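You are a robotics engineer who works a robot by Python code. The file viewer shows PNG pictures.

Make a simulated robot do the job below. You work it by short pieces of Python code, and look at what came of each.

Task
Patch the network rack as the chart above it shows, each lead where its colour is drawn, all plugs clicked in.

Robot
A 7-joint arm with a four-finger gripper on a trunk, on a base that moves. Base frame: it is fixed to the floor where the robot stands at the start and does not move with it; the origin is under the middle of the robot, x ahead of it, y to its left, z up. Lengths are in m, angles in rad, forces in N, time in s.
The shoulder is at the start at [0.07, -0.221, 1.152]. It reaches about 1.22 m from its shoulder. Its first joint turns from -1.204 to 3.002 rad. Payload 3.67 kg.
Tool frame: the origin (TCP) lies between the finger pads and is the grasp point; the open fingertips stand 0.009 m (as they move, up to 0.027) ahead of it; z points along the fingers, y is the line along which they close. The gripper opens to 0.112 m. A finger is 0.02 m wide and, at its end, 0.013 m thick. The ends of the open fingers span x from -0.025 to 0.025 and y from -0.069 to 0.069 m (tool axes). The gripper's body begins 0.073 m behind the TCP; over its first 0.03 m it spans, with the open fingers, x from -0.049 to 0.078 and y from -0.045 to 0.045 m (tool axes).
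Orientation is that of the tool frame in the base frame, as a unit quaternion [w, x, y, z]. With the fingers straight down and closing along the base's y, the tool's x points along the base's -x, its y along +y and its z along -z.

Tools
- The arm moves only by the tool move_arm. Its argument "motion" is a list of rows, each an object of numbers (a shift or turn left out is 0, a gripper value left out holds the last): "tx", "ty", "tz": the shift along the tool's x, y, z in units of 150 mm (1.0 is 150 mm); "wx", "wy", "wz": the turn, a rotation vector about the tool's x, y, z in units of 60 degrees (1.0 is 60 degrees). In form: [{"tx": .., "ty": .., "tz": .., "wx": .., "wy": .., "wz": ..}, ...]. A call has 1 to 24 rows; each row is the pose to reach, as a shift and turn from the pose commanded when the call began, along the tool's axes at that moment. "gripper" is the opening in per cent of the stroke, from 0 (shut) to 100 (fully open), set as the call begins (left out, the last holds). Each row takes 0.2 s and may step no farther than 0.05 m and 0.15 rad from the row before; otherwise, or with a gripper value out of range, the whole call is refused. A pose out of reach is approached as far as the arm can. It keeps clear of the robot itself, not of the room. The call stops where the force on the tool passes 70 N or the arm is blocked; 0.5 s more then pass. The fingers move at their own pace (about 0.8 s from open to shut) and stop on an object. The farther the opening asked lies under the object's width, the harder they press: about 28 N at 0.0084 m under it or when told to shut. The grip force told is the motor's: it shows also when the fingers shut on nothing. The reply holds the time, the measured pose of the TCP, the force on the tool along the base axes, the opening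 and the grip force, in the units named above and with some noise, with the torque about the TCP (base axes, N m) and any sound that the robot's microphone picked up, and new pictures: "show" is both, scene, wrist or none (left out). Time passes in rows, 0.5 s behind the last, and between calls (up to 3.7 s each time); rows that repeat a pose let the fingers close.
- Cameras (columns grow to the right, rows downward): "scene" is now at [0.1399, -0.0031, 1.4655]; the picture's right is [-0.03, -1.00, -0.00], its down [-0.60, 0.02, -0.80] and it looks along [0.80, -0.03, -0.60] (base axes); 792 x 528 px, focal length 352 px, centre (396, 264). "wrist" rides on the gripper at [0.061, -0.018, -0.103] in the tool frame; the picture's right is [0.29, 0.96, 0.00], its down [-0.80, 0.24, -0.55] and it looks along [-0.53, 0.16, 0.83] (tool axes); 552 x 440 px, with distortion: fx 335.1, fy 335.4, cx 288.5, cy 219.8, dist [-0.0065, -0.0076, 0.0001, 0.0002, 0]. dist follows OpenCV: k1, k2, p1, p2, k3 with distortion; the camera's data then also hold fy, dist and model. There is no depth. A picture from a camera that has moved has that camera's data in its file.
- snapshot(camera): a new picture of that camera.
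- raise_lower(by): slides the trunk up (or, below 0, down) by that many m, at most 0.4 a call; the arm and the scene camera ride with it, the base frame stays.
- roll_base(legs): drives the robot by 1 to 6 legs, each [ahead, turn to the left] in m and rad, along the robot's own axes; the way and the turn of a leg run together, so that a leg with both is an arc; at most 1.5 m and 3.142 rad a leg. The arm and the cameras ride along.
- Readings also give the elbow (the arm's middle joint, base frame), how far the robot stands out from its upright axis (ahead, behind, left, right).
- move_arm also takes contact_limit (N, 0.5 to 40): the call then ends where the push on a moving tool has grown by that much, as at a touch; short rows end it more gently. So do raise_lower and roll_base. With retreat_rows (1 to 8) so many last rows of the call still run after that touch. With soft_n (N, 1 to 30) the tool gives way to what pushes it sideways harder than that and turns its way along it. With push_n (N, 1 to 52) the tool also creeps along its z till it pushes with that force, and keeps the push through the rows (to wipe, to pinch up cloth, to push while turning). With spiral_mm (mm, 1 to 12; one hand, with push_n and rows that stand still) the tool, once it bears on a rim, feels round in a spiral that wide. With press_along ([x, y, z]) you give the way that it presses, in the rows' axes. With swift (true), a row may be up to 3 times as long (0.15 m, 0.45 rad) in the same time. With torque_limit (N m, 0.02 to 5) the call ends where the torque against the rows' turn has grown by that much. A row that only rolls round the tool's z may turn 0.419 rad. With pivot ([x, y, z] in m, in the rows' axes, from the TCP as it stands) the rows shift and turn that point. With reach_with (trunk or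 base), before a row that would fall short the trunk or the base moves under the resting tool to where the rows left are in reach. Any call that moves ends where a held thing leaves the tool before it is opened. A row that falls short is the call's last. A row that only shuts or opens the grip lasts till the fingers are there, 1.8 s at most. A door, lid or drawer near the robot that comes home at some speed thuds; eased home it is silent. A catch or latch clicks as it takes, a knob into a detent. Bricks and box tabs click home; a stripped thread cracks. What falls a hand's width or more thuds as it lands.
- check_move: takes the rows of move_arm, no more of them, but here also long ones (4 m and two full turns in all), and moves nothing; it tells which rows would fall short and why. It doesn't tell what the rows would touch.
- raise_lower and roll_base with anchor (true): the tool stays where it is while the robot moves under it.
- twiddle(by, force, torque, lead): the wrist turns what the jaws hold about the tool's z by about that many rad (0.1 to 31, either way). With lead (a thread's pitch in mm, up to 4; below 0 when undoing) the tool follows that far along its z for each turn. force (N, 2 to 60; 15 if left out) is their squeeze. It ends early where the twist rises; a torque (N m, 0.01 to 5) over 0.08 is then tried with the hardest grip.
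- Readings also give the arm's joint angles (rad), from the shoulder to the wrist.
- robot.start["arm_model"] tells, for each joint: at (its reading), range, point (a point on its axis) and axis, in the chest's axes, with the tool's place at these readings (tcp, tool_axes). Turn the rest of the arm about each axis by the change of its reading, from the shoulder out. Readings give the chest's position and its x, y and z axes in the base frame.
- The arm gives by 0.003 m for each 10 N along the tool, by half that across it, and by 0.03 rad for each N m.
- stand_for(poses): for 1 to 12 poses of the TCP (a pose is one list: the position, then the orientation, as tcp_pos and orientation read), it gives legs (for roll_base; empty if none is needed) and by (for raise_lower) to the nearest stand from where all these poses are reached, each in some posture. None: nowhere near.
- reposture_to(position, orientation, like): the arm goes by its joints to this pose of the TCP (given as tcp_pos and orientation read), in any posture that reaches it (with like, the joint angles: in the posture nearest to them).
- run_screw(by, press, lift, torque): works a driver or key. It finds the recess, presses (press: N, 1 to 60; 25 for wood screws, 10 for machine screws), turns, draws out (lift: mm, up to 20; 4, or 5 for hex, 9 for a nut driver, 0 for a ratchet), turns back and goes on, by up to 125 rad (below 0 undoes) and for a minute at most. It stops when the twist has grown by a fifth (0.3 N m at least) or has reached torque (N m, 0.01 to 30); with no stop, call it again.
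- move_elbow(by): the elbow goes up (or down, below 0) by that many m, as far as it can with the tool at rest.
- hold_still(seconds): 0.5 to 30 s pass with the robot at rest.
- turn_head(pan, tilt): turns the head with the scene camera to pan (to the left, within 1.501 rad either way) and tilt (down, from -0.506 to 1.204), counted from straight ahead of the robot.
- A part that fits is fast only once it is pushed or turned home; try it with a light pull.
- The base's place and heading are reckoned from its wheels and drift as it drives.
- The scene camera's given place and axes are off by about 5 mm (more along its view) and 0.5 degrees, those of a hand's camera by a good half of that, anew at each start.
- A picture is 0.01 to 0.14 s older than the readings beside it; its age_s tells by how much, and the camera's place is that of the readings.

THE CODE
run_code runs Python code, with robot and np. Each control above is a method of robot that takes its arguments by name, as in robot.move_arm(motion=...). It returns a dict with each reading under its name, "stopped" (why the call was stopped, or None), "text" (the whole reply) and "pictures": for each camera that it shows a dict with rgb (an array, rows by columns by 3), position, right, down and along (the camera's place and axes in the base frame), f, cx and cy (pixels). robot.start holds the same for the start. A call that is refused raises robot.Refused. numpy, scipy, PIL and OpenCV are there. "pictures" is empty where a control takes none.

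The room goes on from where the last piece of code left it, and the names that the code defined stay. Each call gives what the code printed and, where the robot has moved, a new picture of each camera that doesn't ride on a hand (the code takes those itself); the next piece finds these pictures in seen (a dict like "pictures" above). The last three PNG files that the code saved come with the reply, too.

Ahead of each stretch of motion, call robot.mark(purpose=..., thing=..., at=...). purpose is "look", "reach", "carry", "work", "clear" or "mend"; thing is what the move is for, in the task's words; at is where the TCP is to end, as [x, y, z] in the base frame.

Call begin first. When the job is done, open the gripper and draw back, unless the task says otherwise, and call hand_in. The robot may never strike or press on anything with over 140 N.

Request:
begin()

```text
The code runs in /workdir/runs/start0.
time: 0.0
tcp_pos: [0.492, 0.3125, 1.2244]
orientation: [0.0, 0.001, 1.0, 0.0]
ft_force: [1.1, 0.2, -0.4]
wrist_torque: [-0.01, 0.0, -0.02]
opening: 0.1119
grasp_force: 0.1
joint angles: [2.147, -0.03, 1.604, 1.627, 2.145, 1.552, -1.48]
elbow: [0.5034, -0.1686, 1.4381]
trunk travel left (down, up): [-0.6, 0.24]
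robot x, y, heading: [0.0004, 0.0035, -0.003]
stands out: [0.593, 0.28, 0.39, 0.3]
chest position: [0.0006, -0.0001, 1.1522]
chest axes: [[1.0, 0.0, -0.0002], [0.0, 1.0, 0.0001], [0.0002, -0.0001, 1.0]]
head pan, tilt: [-0.033, 0.648]
at 0 s; pictures: scene
```

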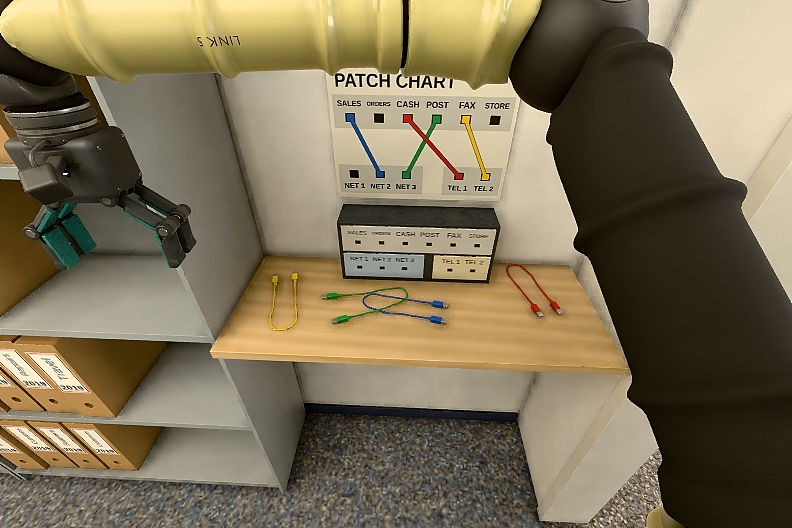

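```python
import cv2, json
from PIL import Image
s=robot.start
print({k:(v if k not in('pictures',) else {c:{a:b for a,b in p.items() if a!='rgb'} for c,p in v.items()}) for k,v in s.items()})
def crop(p,x0,y0,x1,y1,k,name):
    im=Image.fromarray(p['rgb'][y0:y1,x0:x1]).resize(((x1-x0)*k,(y1-y0)*k),Image.BICUBIC); im.save(name)
p=s['pictures']['scene']
crop(p,250,190,590,350,4,'a.png')
crop(p,310,60,530,210,5,'b.png')
r=robot.snapshot(camera='wrist')
print(r.keys(), r['text'])
w=r['pictures']['wrist']
print({a:b for a,b in w.items() if a!='rgb'})
Image.fromarray(w['rgb']).save('c.png')
```

```text
{'stopped': None, 'text': 'time: 0.0\ntcp_pos: [0.492, 0.3125, 1.2244]\norientation: [0.0, 0.001, 1.0, 0.0]\nft_force: [1.1, 0.2, -0.4]\nwrist_torque: [-0.01, 0.0, -0.02]\nopening: 0.1119\ngrasp_force: 0.1\njoint angles: [2.147, -0.03, 1.604, 1.627, 2.145, 1.552, -1.48]\nelbow: [0.5034, -0.1686, 1.4381]\ntrunk travel left (down, up): [-0.6, 0.24]\nrobot x, y, heading: [0.0004, 0.0035, -0.003]\nstands out: [0.593, 0.28, 0.39, 0.3]\nchest position: [0.0006, -0.0001, 1.1522]\nchest axes: [[1.0, 0.0, -0.0002], [0.0, 1.0, 0.0001], [0.0002, -0.0001, 1.0]]\nhead pan, tilt: [-0.033, 0.648]', 'time': 0.0, 'tcp_pos': [0.492, 0.3125, 1.2244], 'orientation': [0.0, 0.001, 1.0, 0.0], 'ft_force': [1.1, 0.2, -0.4], 'wrist_torque': [-0.01, 0.0, -0.02], 'opening': 0.1119, 'grasp_force': 0.1, 'joint angles': [2.147, -0.03, 1.604, 1.627, 2.145, 1.552, -1.48], 'elbow': [0.5034, -0.1686, 1.4381], 'trunk travel left (down, up)': [-0.6, 0.24], 'robot x, y, heading': [0.0004, 0.0035, -0.003], 'stands out': [0.593, 0.28, 0.39, 0.3], 'chest position': [0.0006, -0.0001, 1.1522], 'chest axes': [[1.0, 0.0, -0.0002], [0.0, 1.0, 0.0001], [0.0002, -0.0001, 1.0]], 'head pan, tilt': [-0.033, 0.648], 'pictures':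 {'scene': {'position': array([ 0.1399, -0.0031,  1.4655]), 'right': array([-3.360e-02, -9.994e-01, -1.000e-04]), 'down': array([-0.6026,  0.0203, -0.7978]), 'along': array([ 0.7973, -0.0267, -0.6029]), 'f': 351.5, 'cx': 396.0, 'cy': 264.0, 'age_s': 0.045}, 'wrist': {'position': array([0.4313, 0.2924, 1.3279]), 'right': array([-2.862e-01,  9.582e-01,  6.000e-04]), 'down': array([0.797 , 0.2377, 0.5551]), 'along': array([ 0.5318,  0.1594, -0.8317]), 'f': 335.1, 'cx': 288.5, 'cy': 219.8, 'fy': 335.4, 'dist': array([-0.0065, -0.0076,  0.0001,  0.0002,  0.    ]), 'model': 'radial', 'age_s': 0.047}}, 'arm_model': {'at': [2.14693, -0.03002, 1.60413, 1.62665, 2.14553, 1.55142, -1.47952], 'range': [[-1.15192, 2.96706], [-0.40143, 2.56563], [-2.56563, 2.56563], [0.03491, 2.51327], [-2.86234, 2.86234], [-2.00713, 2.00713], [-3.00197, 3.00197]], 'point': [[0.0698, -0.1361, 0.0001], [0.0698, -0.2214, 0.0001], [0.2005, -0.2167, 0.0851], [0.504, -0.1692, 0.2837], [0.5207, -0.0131, 0.3007], [0.4913, 0.3119, 0.2945], [0.4914, 0.3119, 0.2395]], 'axis': [[0.0, -1.0, 0.0001], [0.5449, -0.0001, -0.8385], [0.8381, 0.0301, 0.5446], [-0.5437, -0.0332, 0.8386], [-0.0901, 0.9958, -0.019], [-0.9959, -0.0901, -0.001], [0.001, 0.0004, -1.0]], 'slides': [False, False, False, False, False, False, False], 'tcp': [0.4915, 0.312, 0.073], 'tool_axes': [[-1.0, 0.001, -0.001], [0.001, 1.0, 0.0004], [0.001, 0.0004, -1.0]]}}
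dict_keys(['stopped', 'text', 'taken', 'pictures']) taken
{'position': array([0.4313, 0.2924, 1.3279]), 'right': array([-2.862e-01,  9.582e-01,  6.000e-04]), 'down': array([0.797 , 0.2377, 0.5551]), 'along': array([ 0.5318,  0.1594, -0.8317]), 'f': 335.1, 'cx': 288.5, 'cy': 219.8, 'fy': 335.4, 'dist': array([-0.0065, -0.0076,  0.0001,  0.0002,  0.    ]), 'model': 'radial', 'age_s': 0.047}
at 0 s; pictures: a.png, b.png, c.png
```

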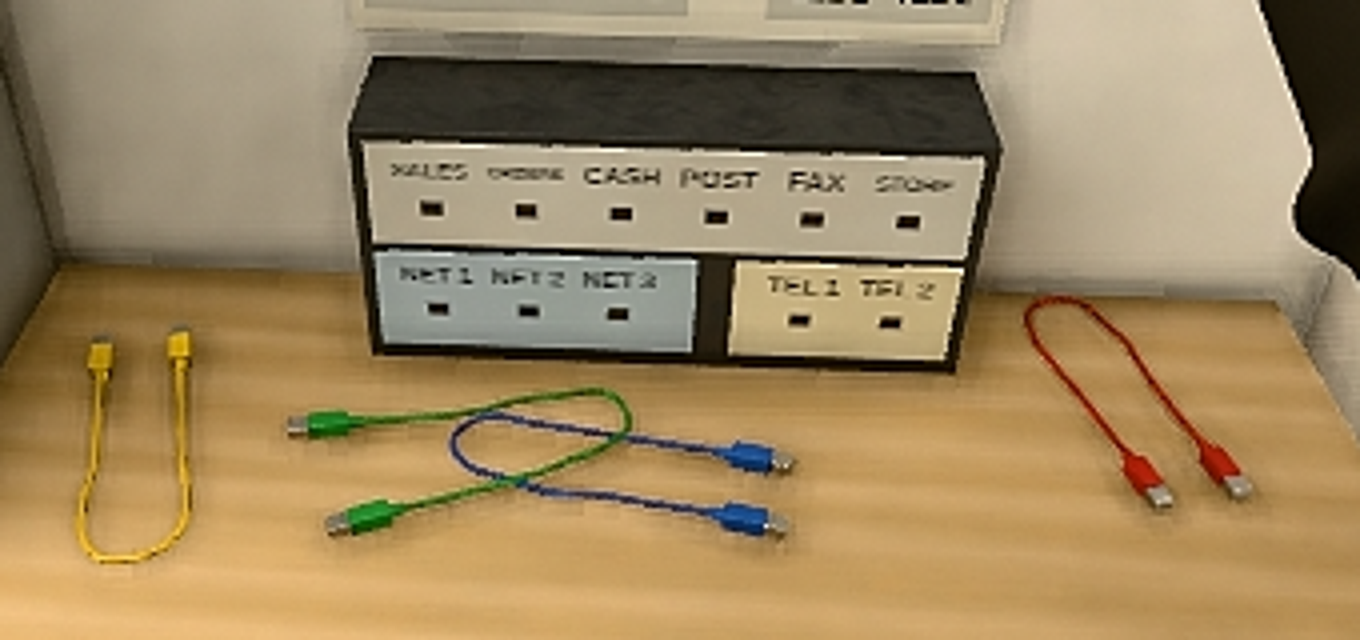

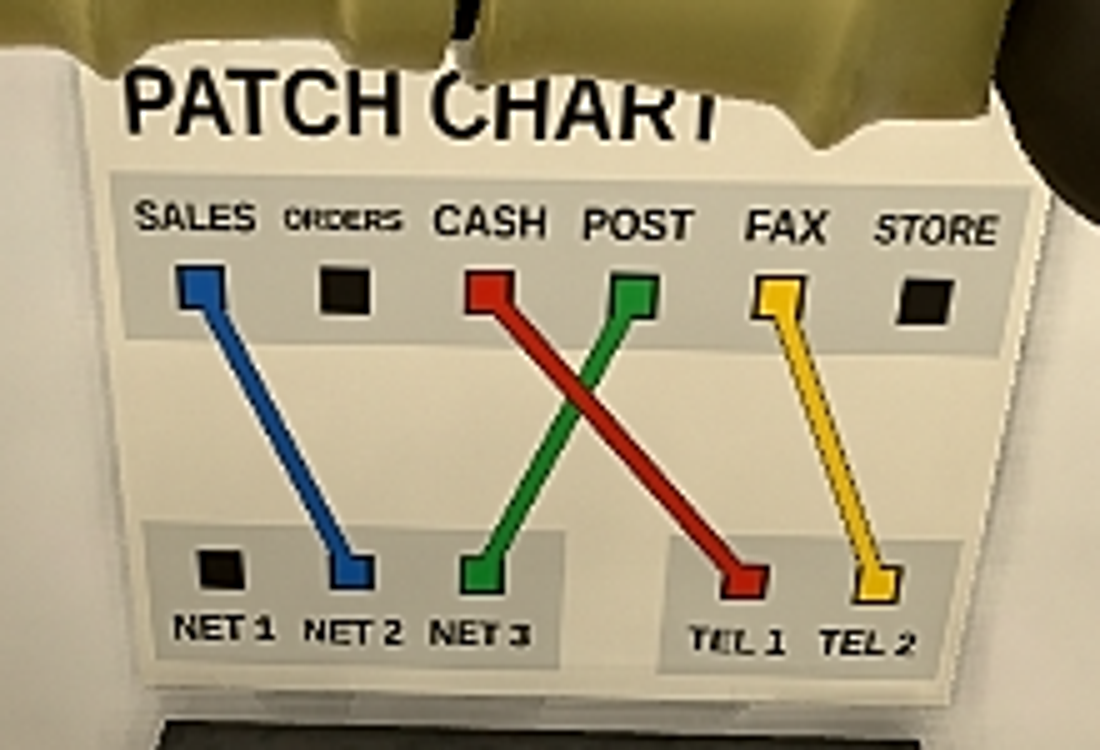

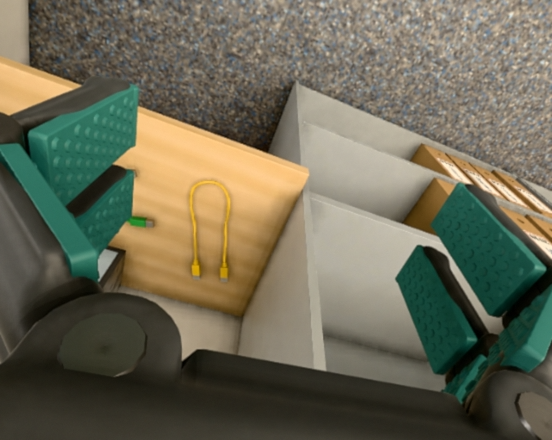

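```python
from scipy.spatial.transform import Rotation as Rot
np.set_printoptions(precision=4,suppress=True,linewidth=160)
def ray(p,u,v):
    if 'dist' in p:
        K=np.array([[p['f'],0,p['cx']],[0,p['fy'],p['cy']],[0,0,1]])
        x,y=cv2.undistortPoints(np.array([[[u,v]]],float),K,np.array(p['dist'])).ravel()
    else:
        x=(u-p['cx'])/p['f']; y=(v-p['cy'])/p['f']
    d=x*np.array(p['right'])+y*np.array(p['down'])+np.array(p['along'])
    return np.array(p['position']),d/np.linalg.norm(d)
def proj(p,X):
    X=np.atleast_2d(X)-p['position']
    c=np.stack([X@p['right'],X@p['down'],X@p['along']],1)
    if 'dist' in p:
        K=np.array([[p['f'],0,p['cx']],[0,p['fy'],p['cy']],[0,0,1]])
        return cv2.projectPoints(c,np.zeros(3),np.zeros(3),K,np.array(p['dist']))[0].reshape(-1,2)
    return np.stack([p['cx']+p['f']*c[:,0]/c[:,2],p['cy']+p['f']*c[:,1]/c[:,2]],1)
def tri(obs):
    A=np.zeros((3,3));b=np.zeros(3);R=[]
    for p,u,v in obs:
        o,d=ray(p,u,v);M=np.eye(3)-np.outer(d,d);A+=M;b+=M@o;R.append((o,M))
    X=np.linalg.solve(A,b)
    return X,[float(np.linalg.norm(M@(X-o))) for o,M in R]
def onplane(p,u,v,axis,val):
    o,d=ray(p,u,v);return o+d*(val-o[axis])/d[axis]
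S0=s['pictures']['scene'];W0=w
crop(W0,100,150,330,330,5,'c.png')
crop(S0,200,240,330,370,8,'a.png')
print(tri([(S0,211,352),(W0,308,172)]))
print(tri([(S0,275,279),(W0,196,271)]))
print(tri([(S0,295,277),(W0,224,272)]))
print(tri([(S0,265,256),(W0,243,317)]))
print(r['text'])
```

```text
(array([0.6445, 0.3848, 0.8516]), [0.003885576370193804, 0.0038855763701938304])
(array([0.7991, 0.2597, 0.9405]), [0.009018663778114243, 0.009018663778114474])
(array([0.9981, 0.2939, 0.7551]), [0.016674237692769284, 0.016674237692769267])
(array([1.0098, 0.3626, 0.846 ]), [0.001637471615136629, 0.0016374716151369595])
taken
at 0 s; pictures: c.png, a.png
```

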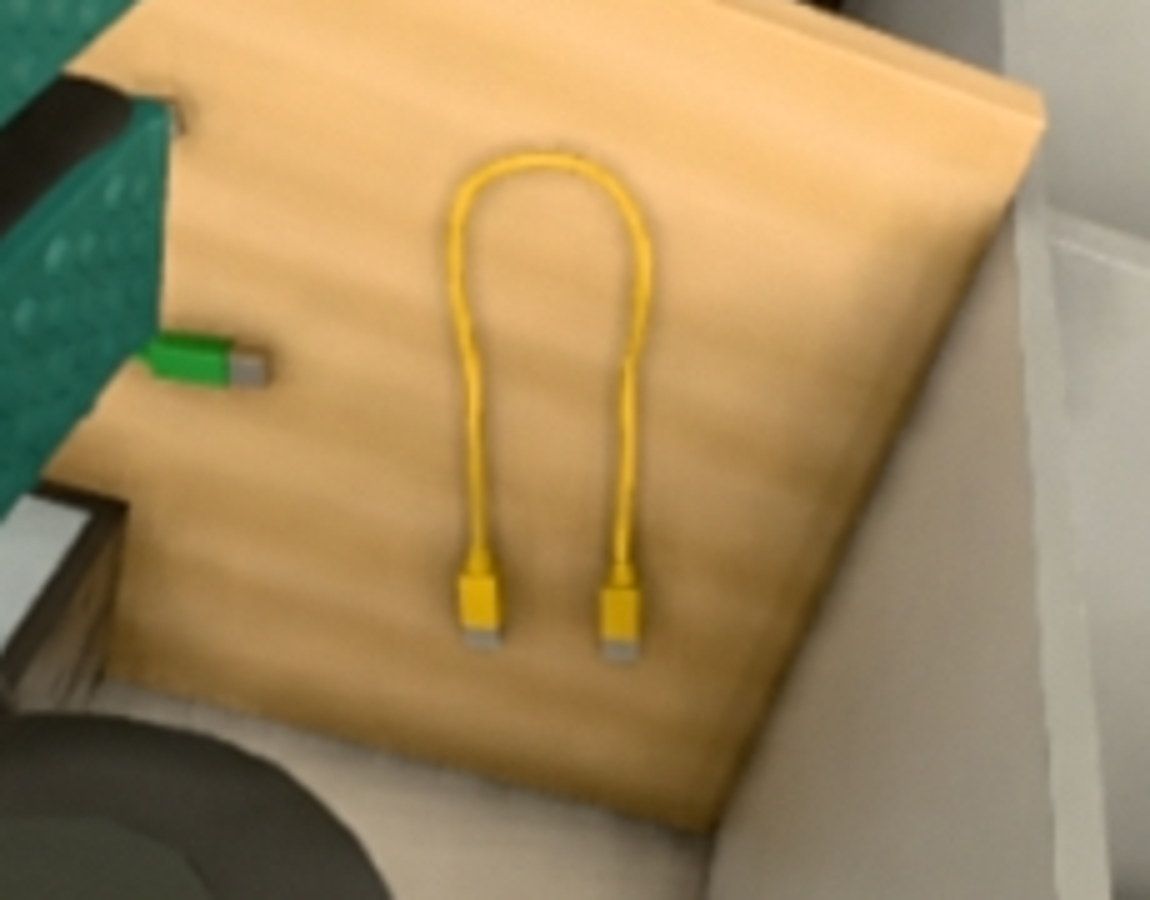

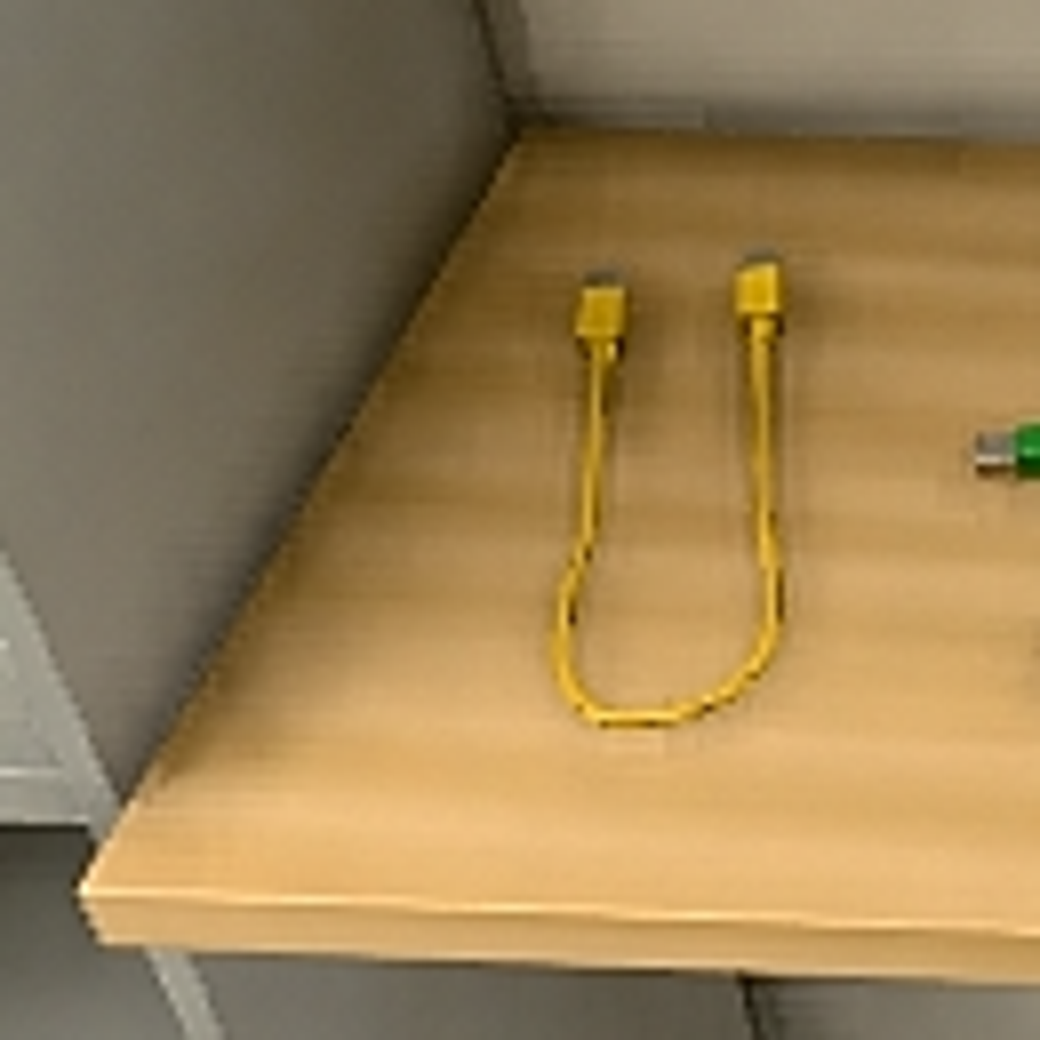

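```python
def sc(x,y): return (200+x/8-.5,240+y/8-.5)
def wc(x,y): return (100+x/5-.5,150+y/5-.5)
for a,b in [((80,890),(1045,122)),((602,310),(620,612)),((760,287),(480,602)),((520,127),(712,833)),((995,452),(248,370)),((640,720),(545,160))]:
    print(tri([(S0,*sc(*a)),(W0,*wc(*b))]))
zt=0.85
def ac(x,y): return (250+x/4-.5,190+y/4-.5)
for n,a in dict(rackBL=(372,354),rackBR=(955,372),deskBR=(1277,302),deskBL=(62,265)).items():
    print(n,onplane(S0,*ac(*a),2,zt))
print('deskFR',onplane(S0,630,370,2,zt))
for n,a in dict(y1=(100,355),y2=(179,345),g1=(328,424),g1t=(288,427),g2=(370,516),g2t=(326,526),b1=(752,457),b1t=(795,464),b2=(745,519),b2t=(787,526),r1=(1140,472),r1t=(1165,505),r2=(1218,462),r2t=(1244,495)).items():
    print(n,onplane(S0,*ac(*a),2,zt+.008))
```

```text
(array([0.6447, 0.3861, 0.8562]), [0.0032204204355362103, 0.003220420435536065])
(array([0.8751, 0.2977, 0.8667]), [0.002985840908689882, 0.0029858409086898734])
(array([0.8853, 0.2472, 0.8667]), [0.00315754923035648, 0.003157549230356325])
(array([0.9949, 0.3578, 0.8578]), [0.002548366507036786, 0.0025483665070366313])
(array([0.8047, 0.1579, 0.8636]), [0.002062750276337048, 0.0020627502763366783])
(array([0.6936, 0.2425, 0.8673]), [0.00037592437094005854, 0.00037592437094000335])
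rackBL [0.8948 0.1193 0.85  ]
rackBR [ 0.8621 -0.2779  0.85  ]
deskBR [ 0.9322 -0.5297  0.85  ]
deskBL [1.0081 0.3607 0.85  ]
deskFR [ 0.5727 -0.5036  0.85  ]
y1 [0.8902 0.3025 0.858 ]
y2 [0.8992 0.251  0.858 ]
g1 [0.815  0.1397 0.858 ]
g1t [0.813  0.1649 0.858 ]
g2 [0.7327 0.1056 0.858 ]
g2t [0.7254 0.1308 0.858 ]
b1 [ 0.7755 -0.1279  0.858 ]
b1t [ 0.7684 -0.1537  0.858 ]
b2 [ 0.7228 -0.117   0.858 ]
b2t [ 0.7163 -0.141   0.858 ]
r1 [ 0.7542 -0.365   0.858 ]
r1t [ 0.7258 -0.3702  0.858 ]
r2 [ 0.7613 -0.4164  0.858 ]
r2t [ 0.7325 -0.4209  0.858 ]
at 0 s; pictures: none, as the robot has not moved
```

```python
zt=0.856
BL=onplane(S0,*ac(372,354),2,zt);BR=onplane(S0,*ac(955,372),2,zt)
e=(BL-BR);print(np.linalg.norm(e));e/=np.linalg.norm(e);n=np.array([e[1],-e[0],0]);print(BL,BR,n,np.degrees(np.arctan2(n[1],n[0])))
def onface(p,u,v):
    o,d=ray(p,u,v);return o+d*((BL-o)@n)/(d@n)
pts=dict(SALES=(431,208),ORDERS=(526,211),CASH=(621,214),POST=(716,217),FAX=(812,220),STORE=(908,222),NET1=(438,309),NET2=(528,311),NET3=(618,314),TEL1=(799,320),TEL2=(890,323),TL=(349,127),TR=(1001,146))
sock0={}
for k,a in pts.items():
    sock0[k]=onface(S0,*ac(*a));print(k,sock0[k])
print(onplane(S0,*ac(372,57),2,sock0['TL'][2]))
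crop(S0,0,80,220,290,5,'a.png')
crop(W0,0,0,552,440,2,'b.png')
```

```text
0.3946553274978364
[0.8875 0.1181 0.856 ] [ 0.8551 -0.2752  0.856 ] [ 0.9966 -0.082   0.    ] -4.701156351614726
SALES [0.8835 0.0697 0.9768]
ORDERS [0.8786 0.0099 0.9764]
CASH [ 0.8737 -0.0496  0.9761]
POST [ 0.8688 -0.1089  0.9758]
FAX [ 0.8639 -0.1684  0.9754]
STORE [ 0.859  -0.2276  0.9759]
NET1 [0.8835 0.0704 0.8965]
NET2 [0.8786 0.0106 0.8971]
NET3 [ 0.8737 -0.0488  0.8968]
TEL1 [ 0.864  -0.1675  0.8963]
TEL2 [ 0.8591 -0.2268  0.896 ]
TL [0.8873 0.1157 1.0341]
TR [ 0.8551 -0.2748  1.032 ]
[0.9782 0.1098 1.0341]
at 0 s; pictures: a.png, b.png
```

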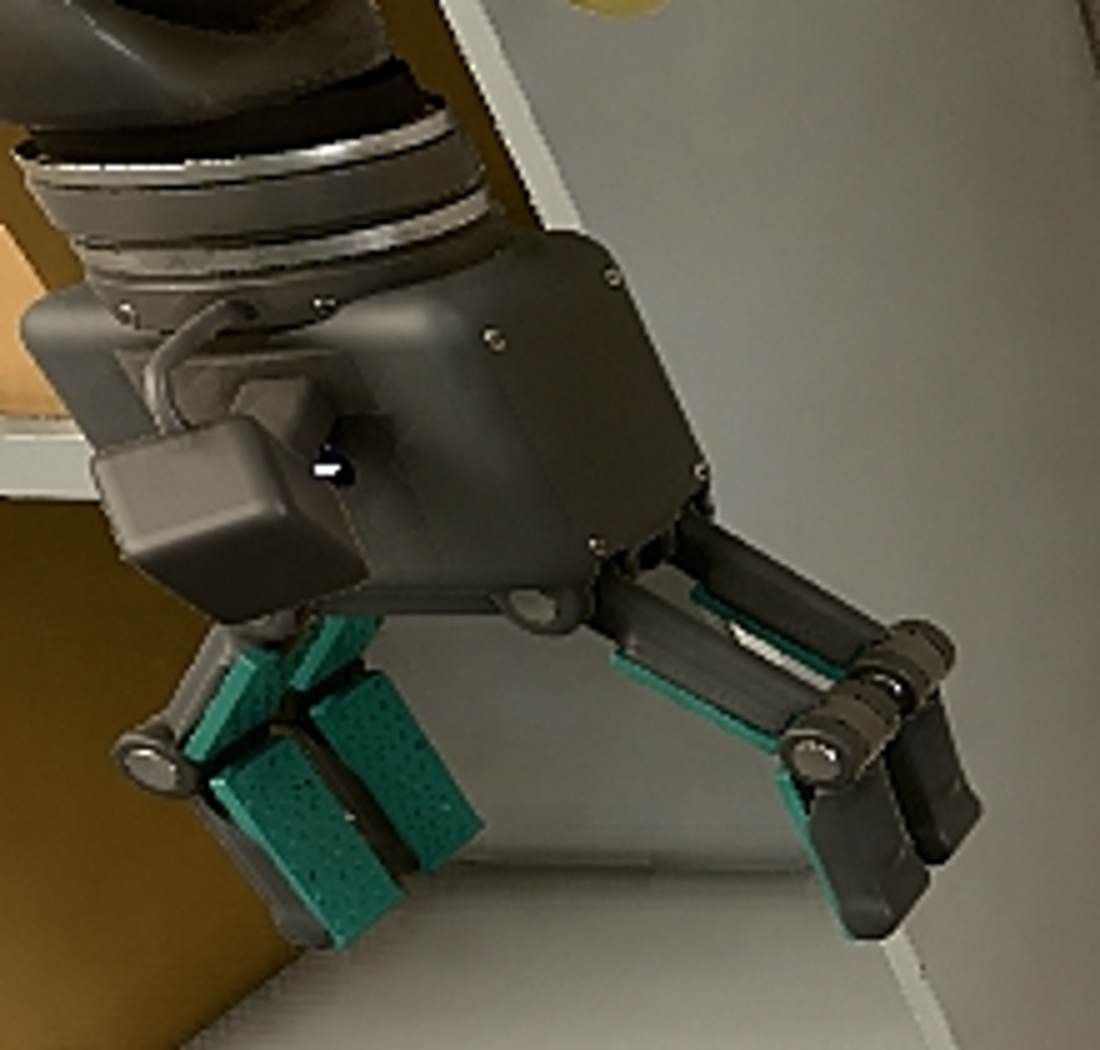

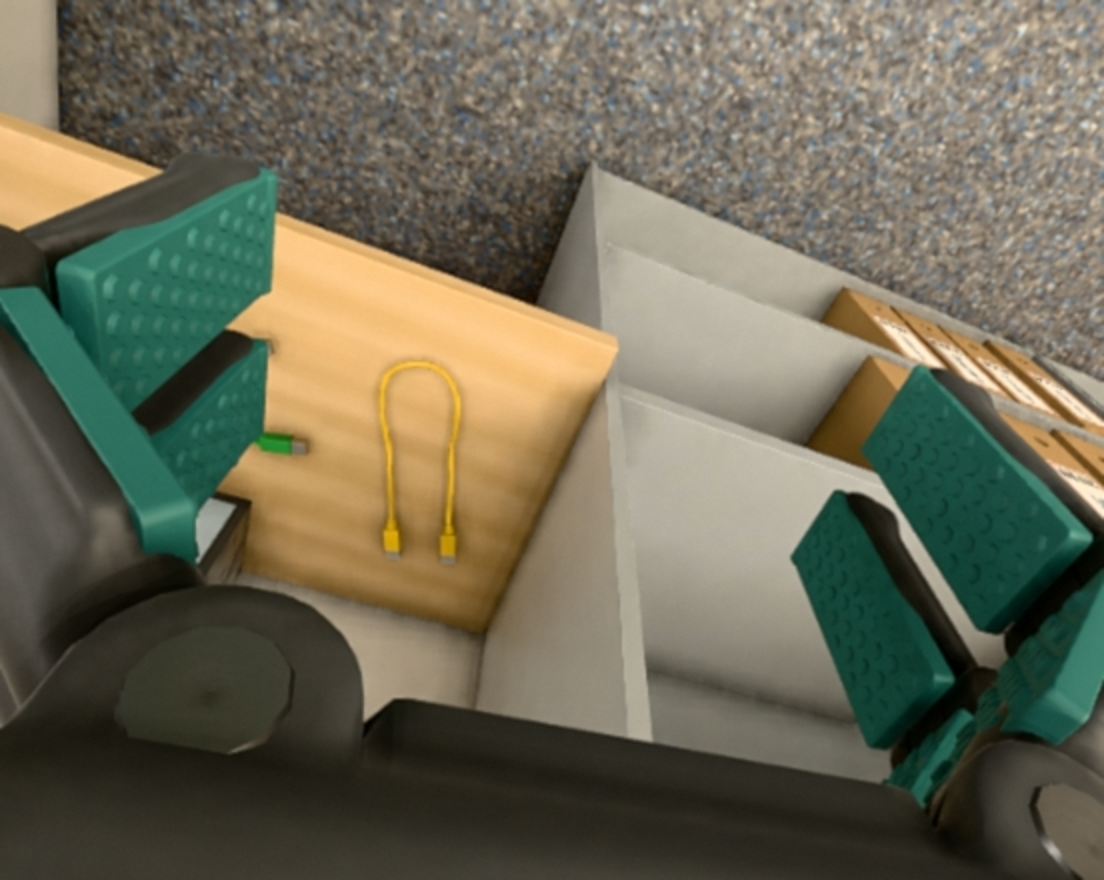

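```python
def q2R(q): return Rot.from_quat([q[1],q[2],q[3],q[0]]).as_matrix()
def R2q(R):
    x,y,z,w_=Rot.from_matrix(R).as_quat(); return [float(w_),float(x),float(y),float(z)]
def handR(yaw,tilt):
    a=np.radians(yaw);t=np.radians(tilt)
    f=np.array([np.cos(a),np.sin(a),0]);u=np.array([0,0,1.])
    z=np.sin(t)*f-np.cos(t)*u;x=-(np.cos(t)*f+np.sin(t)*u)
    return np.stack([x,np.cross(z,x),z],1)
# wrist cam in tool frame
P0=np.array(s['tcp_pos']);R0=q2R(s['orientation'])
def totool(p,P,R):
    q=dict(p);q['position']=R.T@(p['position']-P)
    for k in('right','down','along'):q[k]=R.T@p[k]
    return q
WT=totool(W0,P0,R0);print({k:v for k,v in WT.items() if k!='rgb'})
for nme,(u,v,y) in dict(R_rear_tip_outer=(920,368,.056),R_rear_tip_inner=(863,455,.056),R_front_tip_inner=(835,492,.056),R_front_tip_outer=(792,560,.056),R_rear_top=(1090,540,.056),L_rear_tip_outer=(277,172,-.056),L_rear_tip_in=(272,292,-.056),L_front_in=(268,342,-.056),L_front_out=(265,432,-.056)).items():
    print(nme,onplane(WT,u/2-.5,v/2-.5,1,y))
keys={'g1':([.80,.125,.885],95,8),'g2':([.73,.09,.885],105,8),'b1':([.775,-.11,.885],-105,8),'b2':([.72,-.10,.885],-105,8),'r1':([.77,-.36,.885],-170,8),'y2':([.875,.248,.885],-5,8),'NET2':([.845,.013,.92],-4.7,8),'TEL2':([.826,-.224,.92],-4.7,8),'SALES':([.85,.07,1.0],-4.7,2)}
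poses=[list(p)+R2q(handR(y,t)) for p,y,t in keys.values()]
print(robot.stand_for(poses=poses))
def rowsfrom(P,R,targets):
    rows=[]
    for p,Rt in targets:
        t=R.T@(np.array(p)-P)/.15; w_=Rot.from_matrix(R.T@Rt).as_rotvec()/np.radians(60)
        rows.append(dict(tx=float(t[0]),ty=float(t[1]),tz=float(t[2]),wx=float(w_[0]),wy=float(w_[1]),wz=float(w_[2])))
    return rows
for k,(p,y,t) in keys.items():
    print(k,robot.check_move(motion=rowsfrom(P0,R0,[(np.array(p)+[0,0,.12],handR(y,t)),(p,handR(y,t))]))['text'])
```

```text
{'position': array([ 0.0607, -0.0202, -0.1035]), 'right': array([ 0.2881,  0.9576, -0.0006]), 'down': array([-0.7965,  0.2393, -0.5551]), 'along': array([-0.5315,  0.1605,  0.8317]), 'f': 335.1, 'cx': 288.5, 'cy': 219.8, 'fy': 335.4, 'dist': array([-0.0065, -0.0076,  0.0001,  0.0002,  0.    ]), 'model': 'radial', 'age_s': 0.047}
R_rear_tip_outer [0.0243 0.056  0.0054]
R_rear_tip_inner [0.004  0.056  0.0055]
R_front_tip_inner [-0.0066  0.056   0.0066]
R_front_tip_outer [-0.0264  0.056   0.0062]
R_rear_top [ 0.0256  0.056  -0.0423]
L_rear_tip_outer [ 0.0274 -0.056  -0.0008]
L_rear_tip_in [ 0.0081 -0.056  -0.0003]
L_front_in [-0.0008 -0.056  -0.0009]
L_front_out [-0.0201 -0.056  -0.0003]
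{'stopped': None, 'text': 'legs: [[0.0, 0.785], [0.1061, 0.0], [0.0, -0.785]]\nby: 0.0', 'legs': [[0.0, 0.785], [0.1061, 0.0], [0.0, -0.785]], 'by': 0.0, 'pictures': {}}
g1 would fall short: row 1, 2 (row 1: joint 7 at its end (1 is at the shoulder); short by 0.109 m and 0.436 rad; another posture of the arm reaches the last pose; with reach_with the robot looks for a place from which the rows are in reach)
g2 would fall short: row 1, 2 (row 1: joint 7 at its end (1 is at the shoulder); short by 0.107 m and 0.489 rad; another posture of the arm reaches the last pose; with reach_with the robot looks for a place from which the rows are in reach)
b1 every row is in reach
b2 every row is in reach
r1 every row is in reach
y2 every row is in reach
NET2 every row is in reach
TEL2 every row is in reach
SALES every row is in reach
at 0 s; pictures: scene
```

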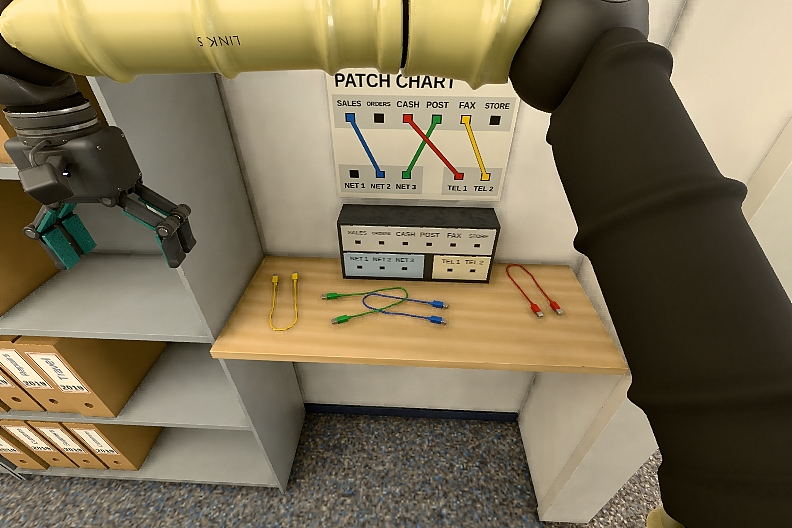

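```python
from scipy.optimize import least_squares
AM=s['arm_model'];qa=np.array(AM['at']);PT=np.array(AM['point']);AX=np.array(AM['axis']);AX/=np.linalg.norm(AX,axis=1)[:,None]
RNG=np.array(AM['range'])
def fk(q,chest=np.array([0.0006,-0.0001,1.1522]),CR=np.eye(3)):
    R=np.eye(3);t=np.zeros(3);pts=[]
    for i in range(7):
        pts.append(R@PT[i]+t)
        Ri=Rot.from_rotvec(AX[i]*(q[i]-qa[i])).as_matrix()
        t=R@(PT[i]-Ri@PT[i])+t;R=R@Ri
    return CR@(R@np.array(AM['tcp'])+t)+chest,CR@R@np.array(AM['tool_axes']).T,np.array(pts)@CR.T+chest
def ik(p,R,q0,chest=np.array([0.0006,-0.0001,1.1522]),wq=0.01):
    def f(q):
        a,b,_=fk(q,chest)
        return np.r_[(a-p)*3,Rot.from_matrix(b@R.T).as_rotvec(),wq*(q-q0)]
    r=least_squares(f,np.clip(q0,RNG[:,0]+.03,RNG[:,1]-.03),bounds=(RNG[:,0]+.02,RNG[:,1]-.02))
    return r.x,np.linalg.norm(r.fun[:6])
for ch in ([0,0,1.152],[0.12,0.0,1.152],[0.12,0.1,1.152],[0.15,0.1,1.3]):
  print('chest',ch)
  for q0 in (qa,np.array([1.7,0.2,1.6,1.3,-1.0,-1.55,1.0])):
    qq,_=ik(np.array(keys['NET2'][0]),handR(-4.7,8),q0,np.array(ch))
    for k,(p,y,t) in keys.items():
        q1=qq.copy();dy=y+4.7
        if k=='r1' and q0 is not qa: dy+=360
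        q1[6]-=np.radians(dy)
        q,e_=ik(np.array(p),handR(y,t),q1,np.array(ch))
        print('  ',k,np.round(q,2),round(e_,3),np.round(fk(q,np.array(ch))[2][3],2))
    print()
```

```text
chest [0, 0, 1.152]
   g1 [ 2.05  0.12  0.81  1.78  1.57  0.64 -2.98] 0.417 [ 0.54 -0.26  1.37]
   g2 [ 2.36 -0.38  0.19  1.67  0.44 -0.66 -1.78] 0.001 [ 0.43 -0.02  1.47]
   b1 [ 1.83  0.53  1.12  1.66  1.74  1.37 -0.25] 0.0 [ 0.52 -0.46  1.25]
   b2 [ 1.85  0.56  1.1   1.81  1.72  1.36 -0.14] 0.0 [ 0.51 -0.47  1.26]
   r1 [1.83 0.9  1.11 1.62 1.79 1.43 0.47] 0.0 [ 0.41 -0.61  1.22]
   y2 [ 1.69 -0.09  1.24  1.02  1.73  1.29 -1.96] 0.0 [ 0.58 -0.14  1.2 ]
   NET2 [ 1.81  0.36  1.2   1.5   1.69  1.25 -1.96] 0.0 [ 0.56 -0.37  1.26]
   TEL2 [ 1.86  0.75  1.14  1.67  1.64  1.24 -2.17] 0.0 [ 0.46 -0.55  1.25]
   SALES [ 1.84  0.26  1.28  1.34  1.85  1.41 -2.03] 0.0 [ 0.57 -0.32  1.28]

   g1 [ 1.62  0.27  1.4   1.44 -1.43 -1.3  -0.51] 0.0 [ 0.58 -0.33  1.17]
   g2 [ 1.64  0.38  1.38  1.67 -1.44 -1.29 -0.58] 0.0 [ 0.56 -0.38  1.18]
   b1 [ 1.73  0.57  1.26  1.66 -1.49 -1.47  2.9 ] 0.0 [ 0.52 -0.47  1.21]
   b2 [ 1.93  0.53  1.    1.81 -1.36 -1.28  2.98] 0.001 [ 0.51 -0.46  1.3 ]
   r1 [ 1.71  0.93  1.27  1.62 -1.43 -1.51 -2.66] 0.0 [ 0.41 -0.62  1.19]
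   y2 [ 1.63 -0.07  1.35  1.02 -1.54 -1.36  1.18] 0.0 [ 0.59 -0.15  1.17]
   NET2 [ 1.72  0.39  1.33  1.5  -1.55 -1.35  1.19] 0.0 [ 0.56 -0.39  1.22]
   TEL2 [ 1.75  0.78  1.3   1.67 -1.58 -1.33  0.97] 0.0 [ 0.46 -0.56  1.21]
   SALES [ 1.76  0.27  1.41  1.34 -1.4  -1.49  1.13] 0.0 [ 0.57 -0.33  1.24]

chest [0.12, 0.0, 1.152]
   g1 [ 1.96  0.24  1.01  1.95  1.57  0.87 -2.98] 0.267 [ 0.67 -0.31  1.33]
   g2 [ 2.33 -0.03  0.59  2.15  1.57  0.27 -2.98] 0.27 [ 0.59 -0.19  1.49]
   b1 [ 1.87  0.63  1.1   1.98  1.69  1.35 -0.04] 0.0 [ 0.61 -0.5   1.27]
   b2 [1.89 0.64 1.09 2.1  1.67 1.34 0.07] 0.0 [ 0.61 -0.5   1.27]
   r1 [1.89 1.09 1.07 1.94 1.72 1.43 0.62] 0.0 [ 0.45 -0.67  1.22]
   y2 [ 1.75  0.01  1.24  1.41  1.66  1.27 -1.67] 0.0 [ 0.7  -0.19  1.23]
   NET2 [ 1.86  0.45  1.19  1.83  1.62  1.24 -1.72] 0.0 [ 0.66 -0.42  1.28]
   TEL2 [ 1.92  0.89  1.11  1.99  1.56  1.25 -1.98] 0.0 [ 0.53 -0.6   1.26]
   SALES [ 1.89  0.36  1.29  1.69  1.82  1.37 -1.79] 0.0 [ 0.67 -0.37  1.3 ]

   g1 [ 1.61  0.36  1.43  1.77 -1.53 -1.31 -0.26] 0.0 [ 0.69 -0.37  1.17]
   g2 [ 1.62  0.44  1.42  1.96 -1.53 -1.3  -0.33] 0.0 [ 0.67 -0.41  1.17]
   b1 [ 2.22  0.37  0.64  1.98 -1.15 -0.95  2.98] 0.001 [ 0.6  -0.39  1.42]
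   b2 [ 2.35  0.21  0.49  2.1  -1.02 -0.74  2.98] 0.001 [ 0.58 -0.32  1.49]
   r1 [ 1.71  1.12  1.31  1.94 -1.48 -1.53 -2.51] 0.0 [ 0.45 -0.67  1.18]
   y2 [ 1.64  0.04  1.39  1.41 -1.62 -1.39  1.47] 0.0 [ 0.71 -0.21  1.18]
   NET2 [ 1.71  0.49  1.37  1.83 -1.62 -1.39  1.43] 0.0 [ 0.66 -0.44  1.21]
   TEL2 [ 1.74  0.93  1.33  1.99 -1.65 -1.38  1.15] 0.0 [ 0.53 -0.62  1.2 ]
   SALES [ 1.76  0.38  1.46  1.69 -1.43 -1.51  1.38] 0.0 [ 0.68 -0.38  1.24]

chest [0.12, 0.1, 1.152]
   g1 [ 2.24  0.18  0.62  2.08  1.57  0.46 -2.98] 0.292 [ 0.61 -0.19  1.45]
   g2 [ 2.52 -0.38  0.13  2.06  0.79 -0.52 -2.21] 0.001 [0.5  0.08 1.52]
   b1 [ 1.89  0.81  1.07  2.02  1.64  1.38 -0.17] 0.0 [ 0.56 -0.48  1.25]
   b2 [ 1.91  0.84  1.06  2.15  1.62  1.38 -0.07] 0.0 [ 0.54 -0.49  1.26]
   r1 [1.9  1.21 1.08 1.87 1.69 1.48 0.44] 0.0 [ 0.4 -0.6  1.2]
   y2 [ 1.76  0.19  1.23  1.59  1.62  1.25 -1.68] 0.0 [ 0.7  -0.19  1.24]
   NET2 [ 1.87  0.64  1.17  1.91  1.59  1.25 -1.82] 0.0 [ 0.61 -0.4   1.27]
   TEL2 [ 1.92  1.05  1.11  1.97  1.55  1.28 -2.16] 0.0 [ 0.46 -0.56  1.24]
   SALES [ 1.91  0.53  1.27  1.79  1.8   1.38 -1.87] 0.0 [ 0.63 -0.36  1.3 ]

   g1 [ 1.6   0.54  1.44  1.87 -1.53 -1.32 -0.34] 0.0 [ 0.65 -0.36  1.16]
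   g2 [ 1.61  0.64  1.42  2.06 -1.54 -1.32 -0.43] 0.0 [ 0.63 -0.4   1.17]
   b1 [ 1.7   0.86  1.31  2.02 -1.59 -1.53  2.97] 0.0 [ 0.55 -0.49  1.19]
   b2 [ 2.31  0.53  0.52  2.15 -1.26 -0.92  2.98] 0.001 [ 0.55 -0.37  1.44]
   r1 [ 1.69  1.24  1.33  1.87 -1.51 -1.56 -2.7 ] 0.0 [ 0.39 -0.6   1.17]
   y2 [ 1.63  0.23  1.4   1.59 -1.65 -1.4   1.46] 0.0 [ 0.7  -0.2   1.18]
   NET2 [ 1.7   0.68  1.39  1.91 -1.65 -1.4   1.32] 0.0 [ 0.62 -0.42  1.2 ]
   TEL2 [ 1.72  1.09  1.36  1.97 -1.65 -1.39  0.97] 0.0 [ 0.46 -0.57  1.19]
   SALES [ 1.76  0.56  1.46  1.79 -1.45 -1.52  1.3 ] 0.0 [ 0.64 -0.37  1.23]

chest [0.15, 0.1, 1.3]
   g1 [ 2.11 -0.06  0.39  1.98  1.57  0.17 -2.98] 0.15 [ 0.68 -0.08  1.54]
   g2 [ 2.24 -0.35  0.15  2.05  1.08 -0.26 -2.52] 0.001 [0.62 0.06 1.57]
   b1 [ 1.74  0.77  0.94  2.01  1.44  1.19 -0.07] 0.0 [ 0.61 -0.46  1.34]
   b2 [1.75 0.79 0.92 2.14 1.39 1.2  0.05] 0.0 [ 0.61 -0.47  1.35]
   r1 [1.75 1.19 0.94 1.86 1.57 1.24 0.47] 0.0 [ 0.44 -0.59  1.32]
   y2 [ 1.61  0.17  1.14  1.59  1.45  1.14 -1.58] 0.0 [ 0.74 -0.17  1.3 ]
   NET2 [ 1.72  0.6   1.05  1.93  1.38  1.1  -1.69] 0.0 [ 0.66 -0.39  1.35]
   TEL2 [ 1.79  1.03  0.95  1.99  1.36  1.07 -2.05] 0.0 [ 0.51 -0.55  1.34]
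   SALES [ 1.78  0.53  1.16  1.86  1.62  1.22 -1.76] 0.0 [ 0.68 -0.35  1.38]

   g1 [ 1.41  0.54  1.37  1.87 -1.75 -1.21 -0.29] 0.0 [ 0.68 -0.36  1.22]
   g2 [ 1.41  0.63  1.33  2.05 -1.79 -1.21 -0.38] 0.0 [ 0.65 -0.4   1.22]
   b1 [ 1.21  0.88  1.6   2.01 -1.91 -1.58  2.98] 0.001 [ 0.56 -0.5   1.18]
   b2 [ 0.86  0.86  1.98  2.14 -2.05 -1.81  2.98] 0.001 [ 0.5  -0.5   1.07]
   r1 [ 1.5   1.23  1.26  1.86 -1.64 -1.34 -2.68] 0.0 [ 0.42 -0.6   1.27]
   y2 [ 1.44  0.22  1.35  1.59 -1.85 -1.31  1.52] 0.0 [ 0.73 -0.2   1.23]
   NET2 [ 1.52  0.67  1.31  1.93 -1.86 -1.29  1.4 ] 0.0 [ 0.65 -0.42  1.27]
   TEL2 [ 1.54  1.09  1.27  1.99 -1.85 -1.21  1.05] 0.0 [ 0.49 -0.57  1.28]
   SALES [ 1.58  0.58  1.4   1.86 -1.64 -1.4   1.38] 0.0 [ 0.68 -0.37  1.3 ]
at 0 s; pictures: none, as the robot has not moved
```

```python
for nme,uv in dict(shelf_bottom_front=(283,492),wall_floor_R=(660,450),wall_floor_R2=(600,512),deskleg=(540,522),backwall=(410,415)).items():
    print(nme,onplane(S0,*uv,2,0))
print('shelf front edge',tri([(S0,214,345),(W0,305,192)]), tri([(S0,283,492),(W0,297,81)]))
for tgt in ([0.72,0.08,1.08],[0.66,0.05,1.12]):
    qh,e_=ik(np.array(tgt),handR(95,8),np.array([1.8,0.2,1.5,1.5,-1.2,-1.4,-0.5]))
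    print(tgt,qh,e_)
    for t in np.linspace(0,1,11):
        a,b,pts_=fk(qa+(qh-qa)*t)
        l=P0+(np.array(tgt)-P0)*np.clip((a-P0)@(np.array(tgt)-P0)/np.sum((np.array(tgt)-P0)**2),0,1)
        print(round(t,1),a,b[:,2],'wrist',pts_[5],'dev',round(np.linalg.norm(a-l),3))
```

```text
shelf_bottom_front [0.6857 0.3995 0.    ]
wall_floor_R [ 0.7878 -1.099   0.    ]
wall_floor_R2 [ 0.5832 -0.7478  0.    ]
deskleg [ 0.5606 -0.5225  0.    ]
backwall [ 0.9723 -0.0927  0.    ]
shelf front edge (array([0.6892, 0.3993, 0.8264]), [0.00022509191528144226, 0.00022509191528162967]) (array([0.6716, 0.3938, 0.03  ]), [0.003906222643515111, 0.0039062226435152025])
[0.72, 0.08, 1.08] [ 1.8723  0.4116  1.4676  1.6829 -1.2395 -1.4316 -0.4066] 4.073937286244755e-05
0.0 [0.4921 0.3119 1.2252] [ 0.001   0.0004 -1.    ] wrist [0.4919 0.3118 1.4467] dev 0.001
0.1 [0.5821 0.3596 1.2389] [ 0.2767  0.3194 -0.9063] wrist [0.5209 0.2889 1.4396] dev 0.101
0.2 [0.6531 0.3943 1.284 ] [ 0.4707  0.5832 -0.6621] wrist [0.5489 0.2651 1.4306] dev 0.188
0.3 [0.6896 0.4132 1.3407] [ 0.5141  0.7798 -0.3573] wrist [0.5757 0.2404 1.4198] dev 0.25
0.4 [0.6893 0.4171 1.3846] [ 0.3972  0.912  -0.1021] wrist [0.6014 0.215  1.4072] dev 0.275
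0.5 [0.6634 0.4071 1.3957] [0.1705 0.9853 0.0124] wrist [0.6257 0.1889 1.3929] dev 0.26
0.6 [0.6316 0.3826 1.3651] [-0.0761  0.9956 -0.054 ] wrist [0.6485 0.1621 1.3771] dev 0.21
0.7 [0.6143 0.3402 1.2982] [-0.2497  0.9278 -0.2774] wrist [0.6697 0.1347 1.3597] dev 0.142
0.8 [0.6248 0.2757 1.2129] [-0.2904  0.7629 -0.5777] wrist [0.6892 0.1067 1.3408] dev 0.079
0.9 [0.6639 0.1876 1.1329] [-0.1939  0.4937 -0.8477] wrist [0.7069 0.0782 1.3207] dev 0.035
1.0 [0.72 0.08 1.08] [-0.0122  0.1386 -0.9903] wrist [0.7228 0.0493 1.2993] dev 0.0
[0.66, 0.05, 1.12] [ 1.9309  0.499   1.5046  1.8359 -1.193  -1.4601 -0.3299] 6.13546579525394e-05
0.0 [0.4921 0.3119 1.2252] [ 0.001   0.0004 -1.    ] wrist [0.4919 0.3118 1.4467] dev 0.001
0.1 [0.5766 0.3561 1.2418] [ 0.2754  0.3237 -0.9052] wrist [0.5157 0.2844 1.4423] dev 0.097
0.2 [0.6405 0.388  1.2905] [ 0.4619  0.5946 -0.6581] wrist [0.5382 0.2563 1.4363] dev 0.179
0.3 [0.6684 0.4042 1.3511] [ 0.4926  0.7966 -0.3505] wrist [0.5594 0.2277 1.4287] dev 0.236
0.4 [0.6588 0.4043 1.3988] [ 0.36    0.9282 -0.0943] wrist [0.5791 0.1987 1.4197] dev 0.258
0.5 [0.6235 0.3891 1.4132] [0.1187 0.9928 0.0182] wrist [0.5973 0.1692 1.4092] dev 0.243
0.6 [0.5834 0.3586 1.3858] [-0.1371  0.9892 -0.0525] wrist [0.6139 0.1395 1.3974] dev 0.191
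0.7 [0.5599 0.3108 1.3225] [-0.3107  0.9083 -0.2799] wrist [0.6288 0.1096 1.3845] dev 0.119
0.8 [0.5665 0.2431 1.2415] [-0.3403  0.7386 -0.582 ] wrist [0.6419 0.0795 1.3704] dev 0.054
0.9 [0.604  0.1549 1.1669] [-0.2223  0.4765 -0.8506] wrist [0.6533 0.0494 1.3553] dev 0.012
1.0 [0.66 0.05 1.12] [-0.0122  0.1386 -0.9903] wrist [0.6628 0.0193 1.3394] dev 0.0
at 0 s; pictures: none, as the robot has not moved
```

```python
crop(S0,480,280,792,528,3,'a.png')
crop(S0,560,0,792,280,3,'b.png')
for st,yw in (([0.56,0.02,1.2],0),([0.58,0.05,1.18],-20),([0.6,0.05,1.18],30)):
  q1,e1=ik(np.array(st),handR(yw,0),qa)
  tgt=[0.76,0.09,1.06]
  qh,e_=ik(np.array(tgt),handR(95,8),np.array([1.8,0.2,1.5,1.5,-1.2,-1.4,-0.5]))
  print(q1,e1,qh,e_)
  for t in np.linspace(0,1,9):
        a,b,pts_=fk(q1+(qh-q1)*t);A=np.array(st);B=np.array(tgt)
        l=A+(B-A)*np.clip((a-A)@(B-A)/np.sum((B-A)**2),0,1)
        print(round(t,2),a,'elbow',pts_[3],'dev',round(np.linalg.norm(a-l),3))
```

```text
[ 2.0901  0.5295  1.5518  1.9851  2.0793  1.6126 -1.6794] 7.137495761618683e-05 [ 1.84    0.3658  1.4511  1.5752 -1.2565 -1.4245 -0.4717] 2.343972831522068e-05
0.0 [0.56 0.02 1.2 ] elbow [ 0.4763 -0.4525  1.3836] dev 0.0
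0.12 [0.6764 0.0961 1.2185] elbow [ 0.4877 -0.4429  1.3726] dev 0.096
0.25 [0.7553 0.1601 1.2805] elbow [ 0.4985 -0.4332  1.361 ] dev 0.206
0.38 [0.7739 0.2128 1.3448] elbow [ 0.5089 -0.4235  1.3488] dev 0.289
0.5 [0.7421 0.252  1.3678] elbow [ 0.5187 -0.4136  1.3361] dev 0.319
0.62 [0.6957 0.2687 1.3268] elbow [ 0.528  -0.4037  1.323 ] dev 0.292
0.75 [0.6745 0.2499 1.2338] elbow [ 0.5366 -0.3937  1.3093] dev 0.221
0.88 [0.6992 0.1879 1.1292] elbow [ 0.5447 -0.3837  1.2952] dev 0.121
1.0 [0.76 0.09 1.06] elbow [ 0.5521 -0.3735  1.2807] dev 0.0
[ 2.1196  0.4638  1.4636  1.9337  2.0789  1.5366 -1.3581] 6.860641476172979e-05 [ 1.84    0.3658  1.4511  1.5752 -1.2565 -1.4245 -0.4717] 2.343972831522068e-05
0.0 [0.58 0.05 1.18] elbow [ 0.483  -0.4215  1.4001] dev 0.0
0.12 [0.6933 0.1214 1.2001] elbow [ 0.4936 -0.4156  1.3867] dev 0.097
0.25 [0.7662 0.1837 1.2624] elbow [ 0.5036 -0.4097  1.3728] dev 0.205
0.38 [0.779  0.2344 1.3258] elbow [ 0.5131 -0.4037  1.3584] dev 0.285
0.5 [0.7437 0.2692 1.3482] elbow [ 0.5221 -0.3977  1.3436] dev 0.31
0.62 [0.6963 0.2792 1.3094] elbow [ 0.5305 -0.3917  1.3285] dev 0.28
0.75 [0.6752 0.254  1.2218] elbow [ 0.5383 -0.3857  1.3129] dev 0.21
0.88 [0.6998 0.1884 1.124 ] elbow [ 0.5455 -0.3796  1.297 ] dev 0.114
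1.0 [0.76 0.09 1.06] elbow [ 0.5521 -0.3735  1.2807] dev 0.0
[ 1.9954  0.4611  1.5884  1.8915  1.9978  1.6435 -2.2154] 0.00010270919698385881 [ 1.84    0.3658  1.4511  1.5752 -1.2565 -1.4245 -0.4717] 2.343972831522068e-05
0.0 [0.6  0.05 1.18] elbow [ 0.5093 -0.42    1.3515] dev 0.0
0.12 [0.7119 0.1204 1.1983] elbow [ 0.5154 -0.4143  1.3433] dev 0.098
0.25 [0.7871 0.1793 1.2612] elbow [ 0.5214 -0.4085  1.3349] dev 0.207
0.38 [0.8015 0.2284 1.3279] elbow [ 0.5271 -0.4027  1.3263] dev 0.288
0.5 [0.7645 0.2654 1.354 ] elbow [ 0.5326 -0.3969  1.3175] dev 0.315
0.62 [0.7121 0.2803 1.3161] elbow [ 0.5379 -0.3911  1.3085] dev 0.285
0.75 [0.6847 0.2587 1.2261] elbow [ 0.5429 -0.3852  1.2994] dev 0.215
0.88 [0.7038 0.1927 1.1248] elbow [ 0.5476 -0.3794  1.2902] dev 0.119
1.0 [0.76 0.09 1.06] elbow [ 0.5521 -0.3735  1.2807] dev 0.0
at 0 s; pictures: a.png, b.png
```

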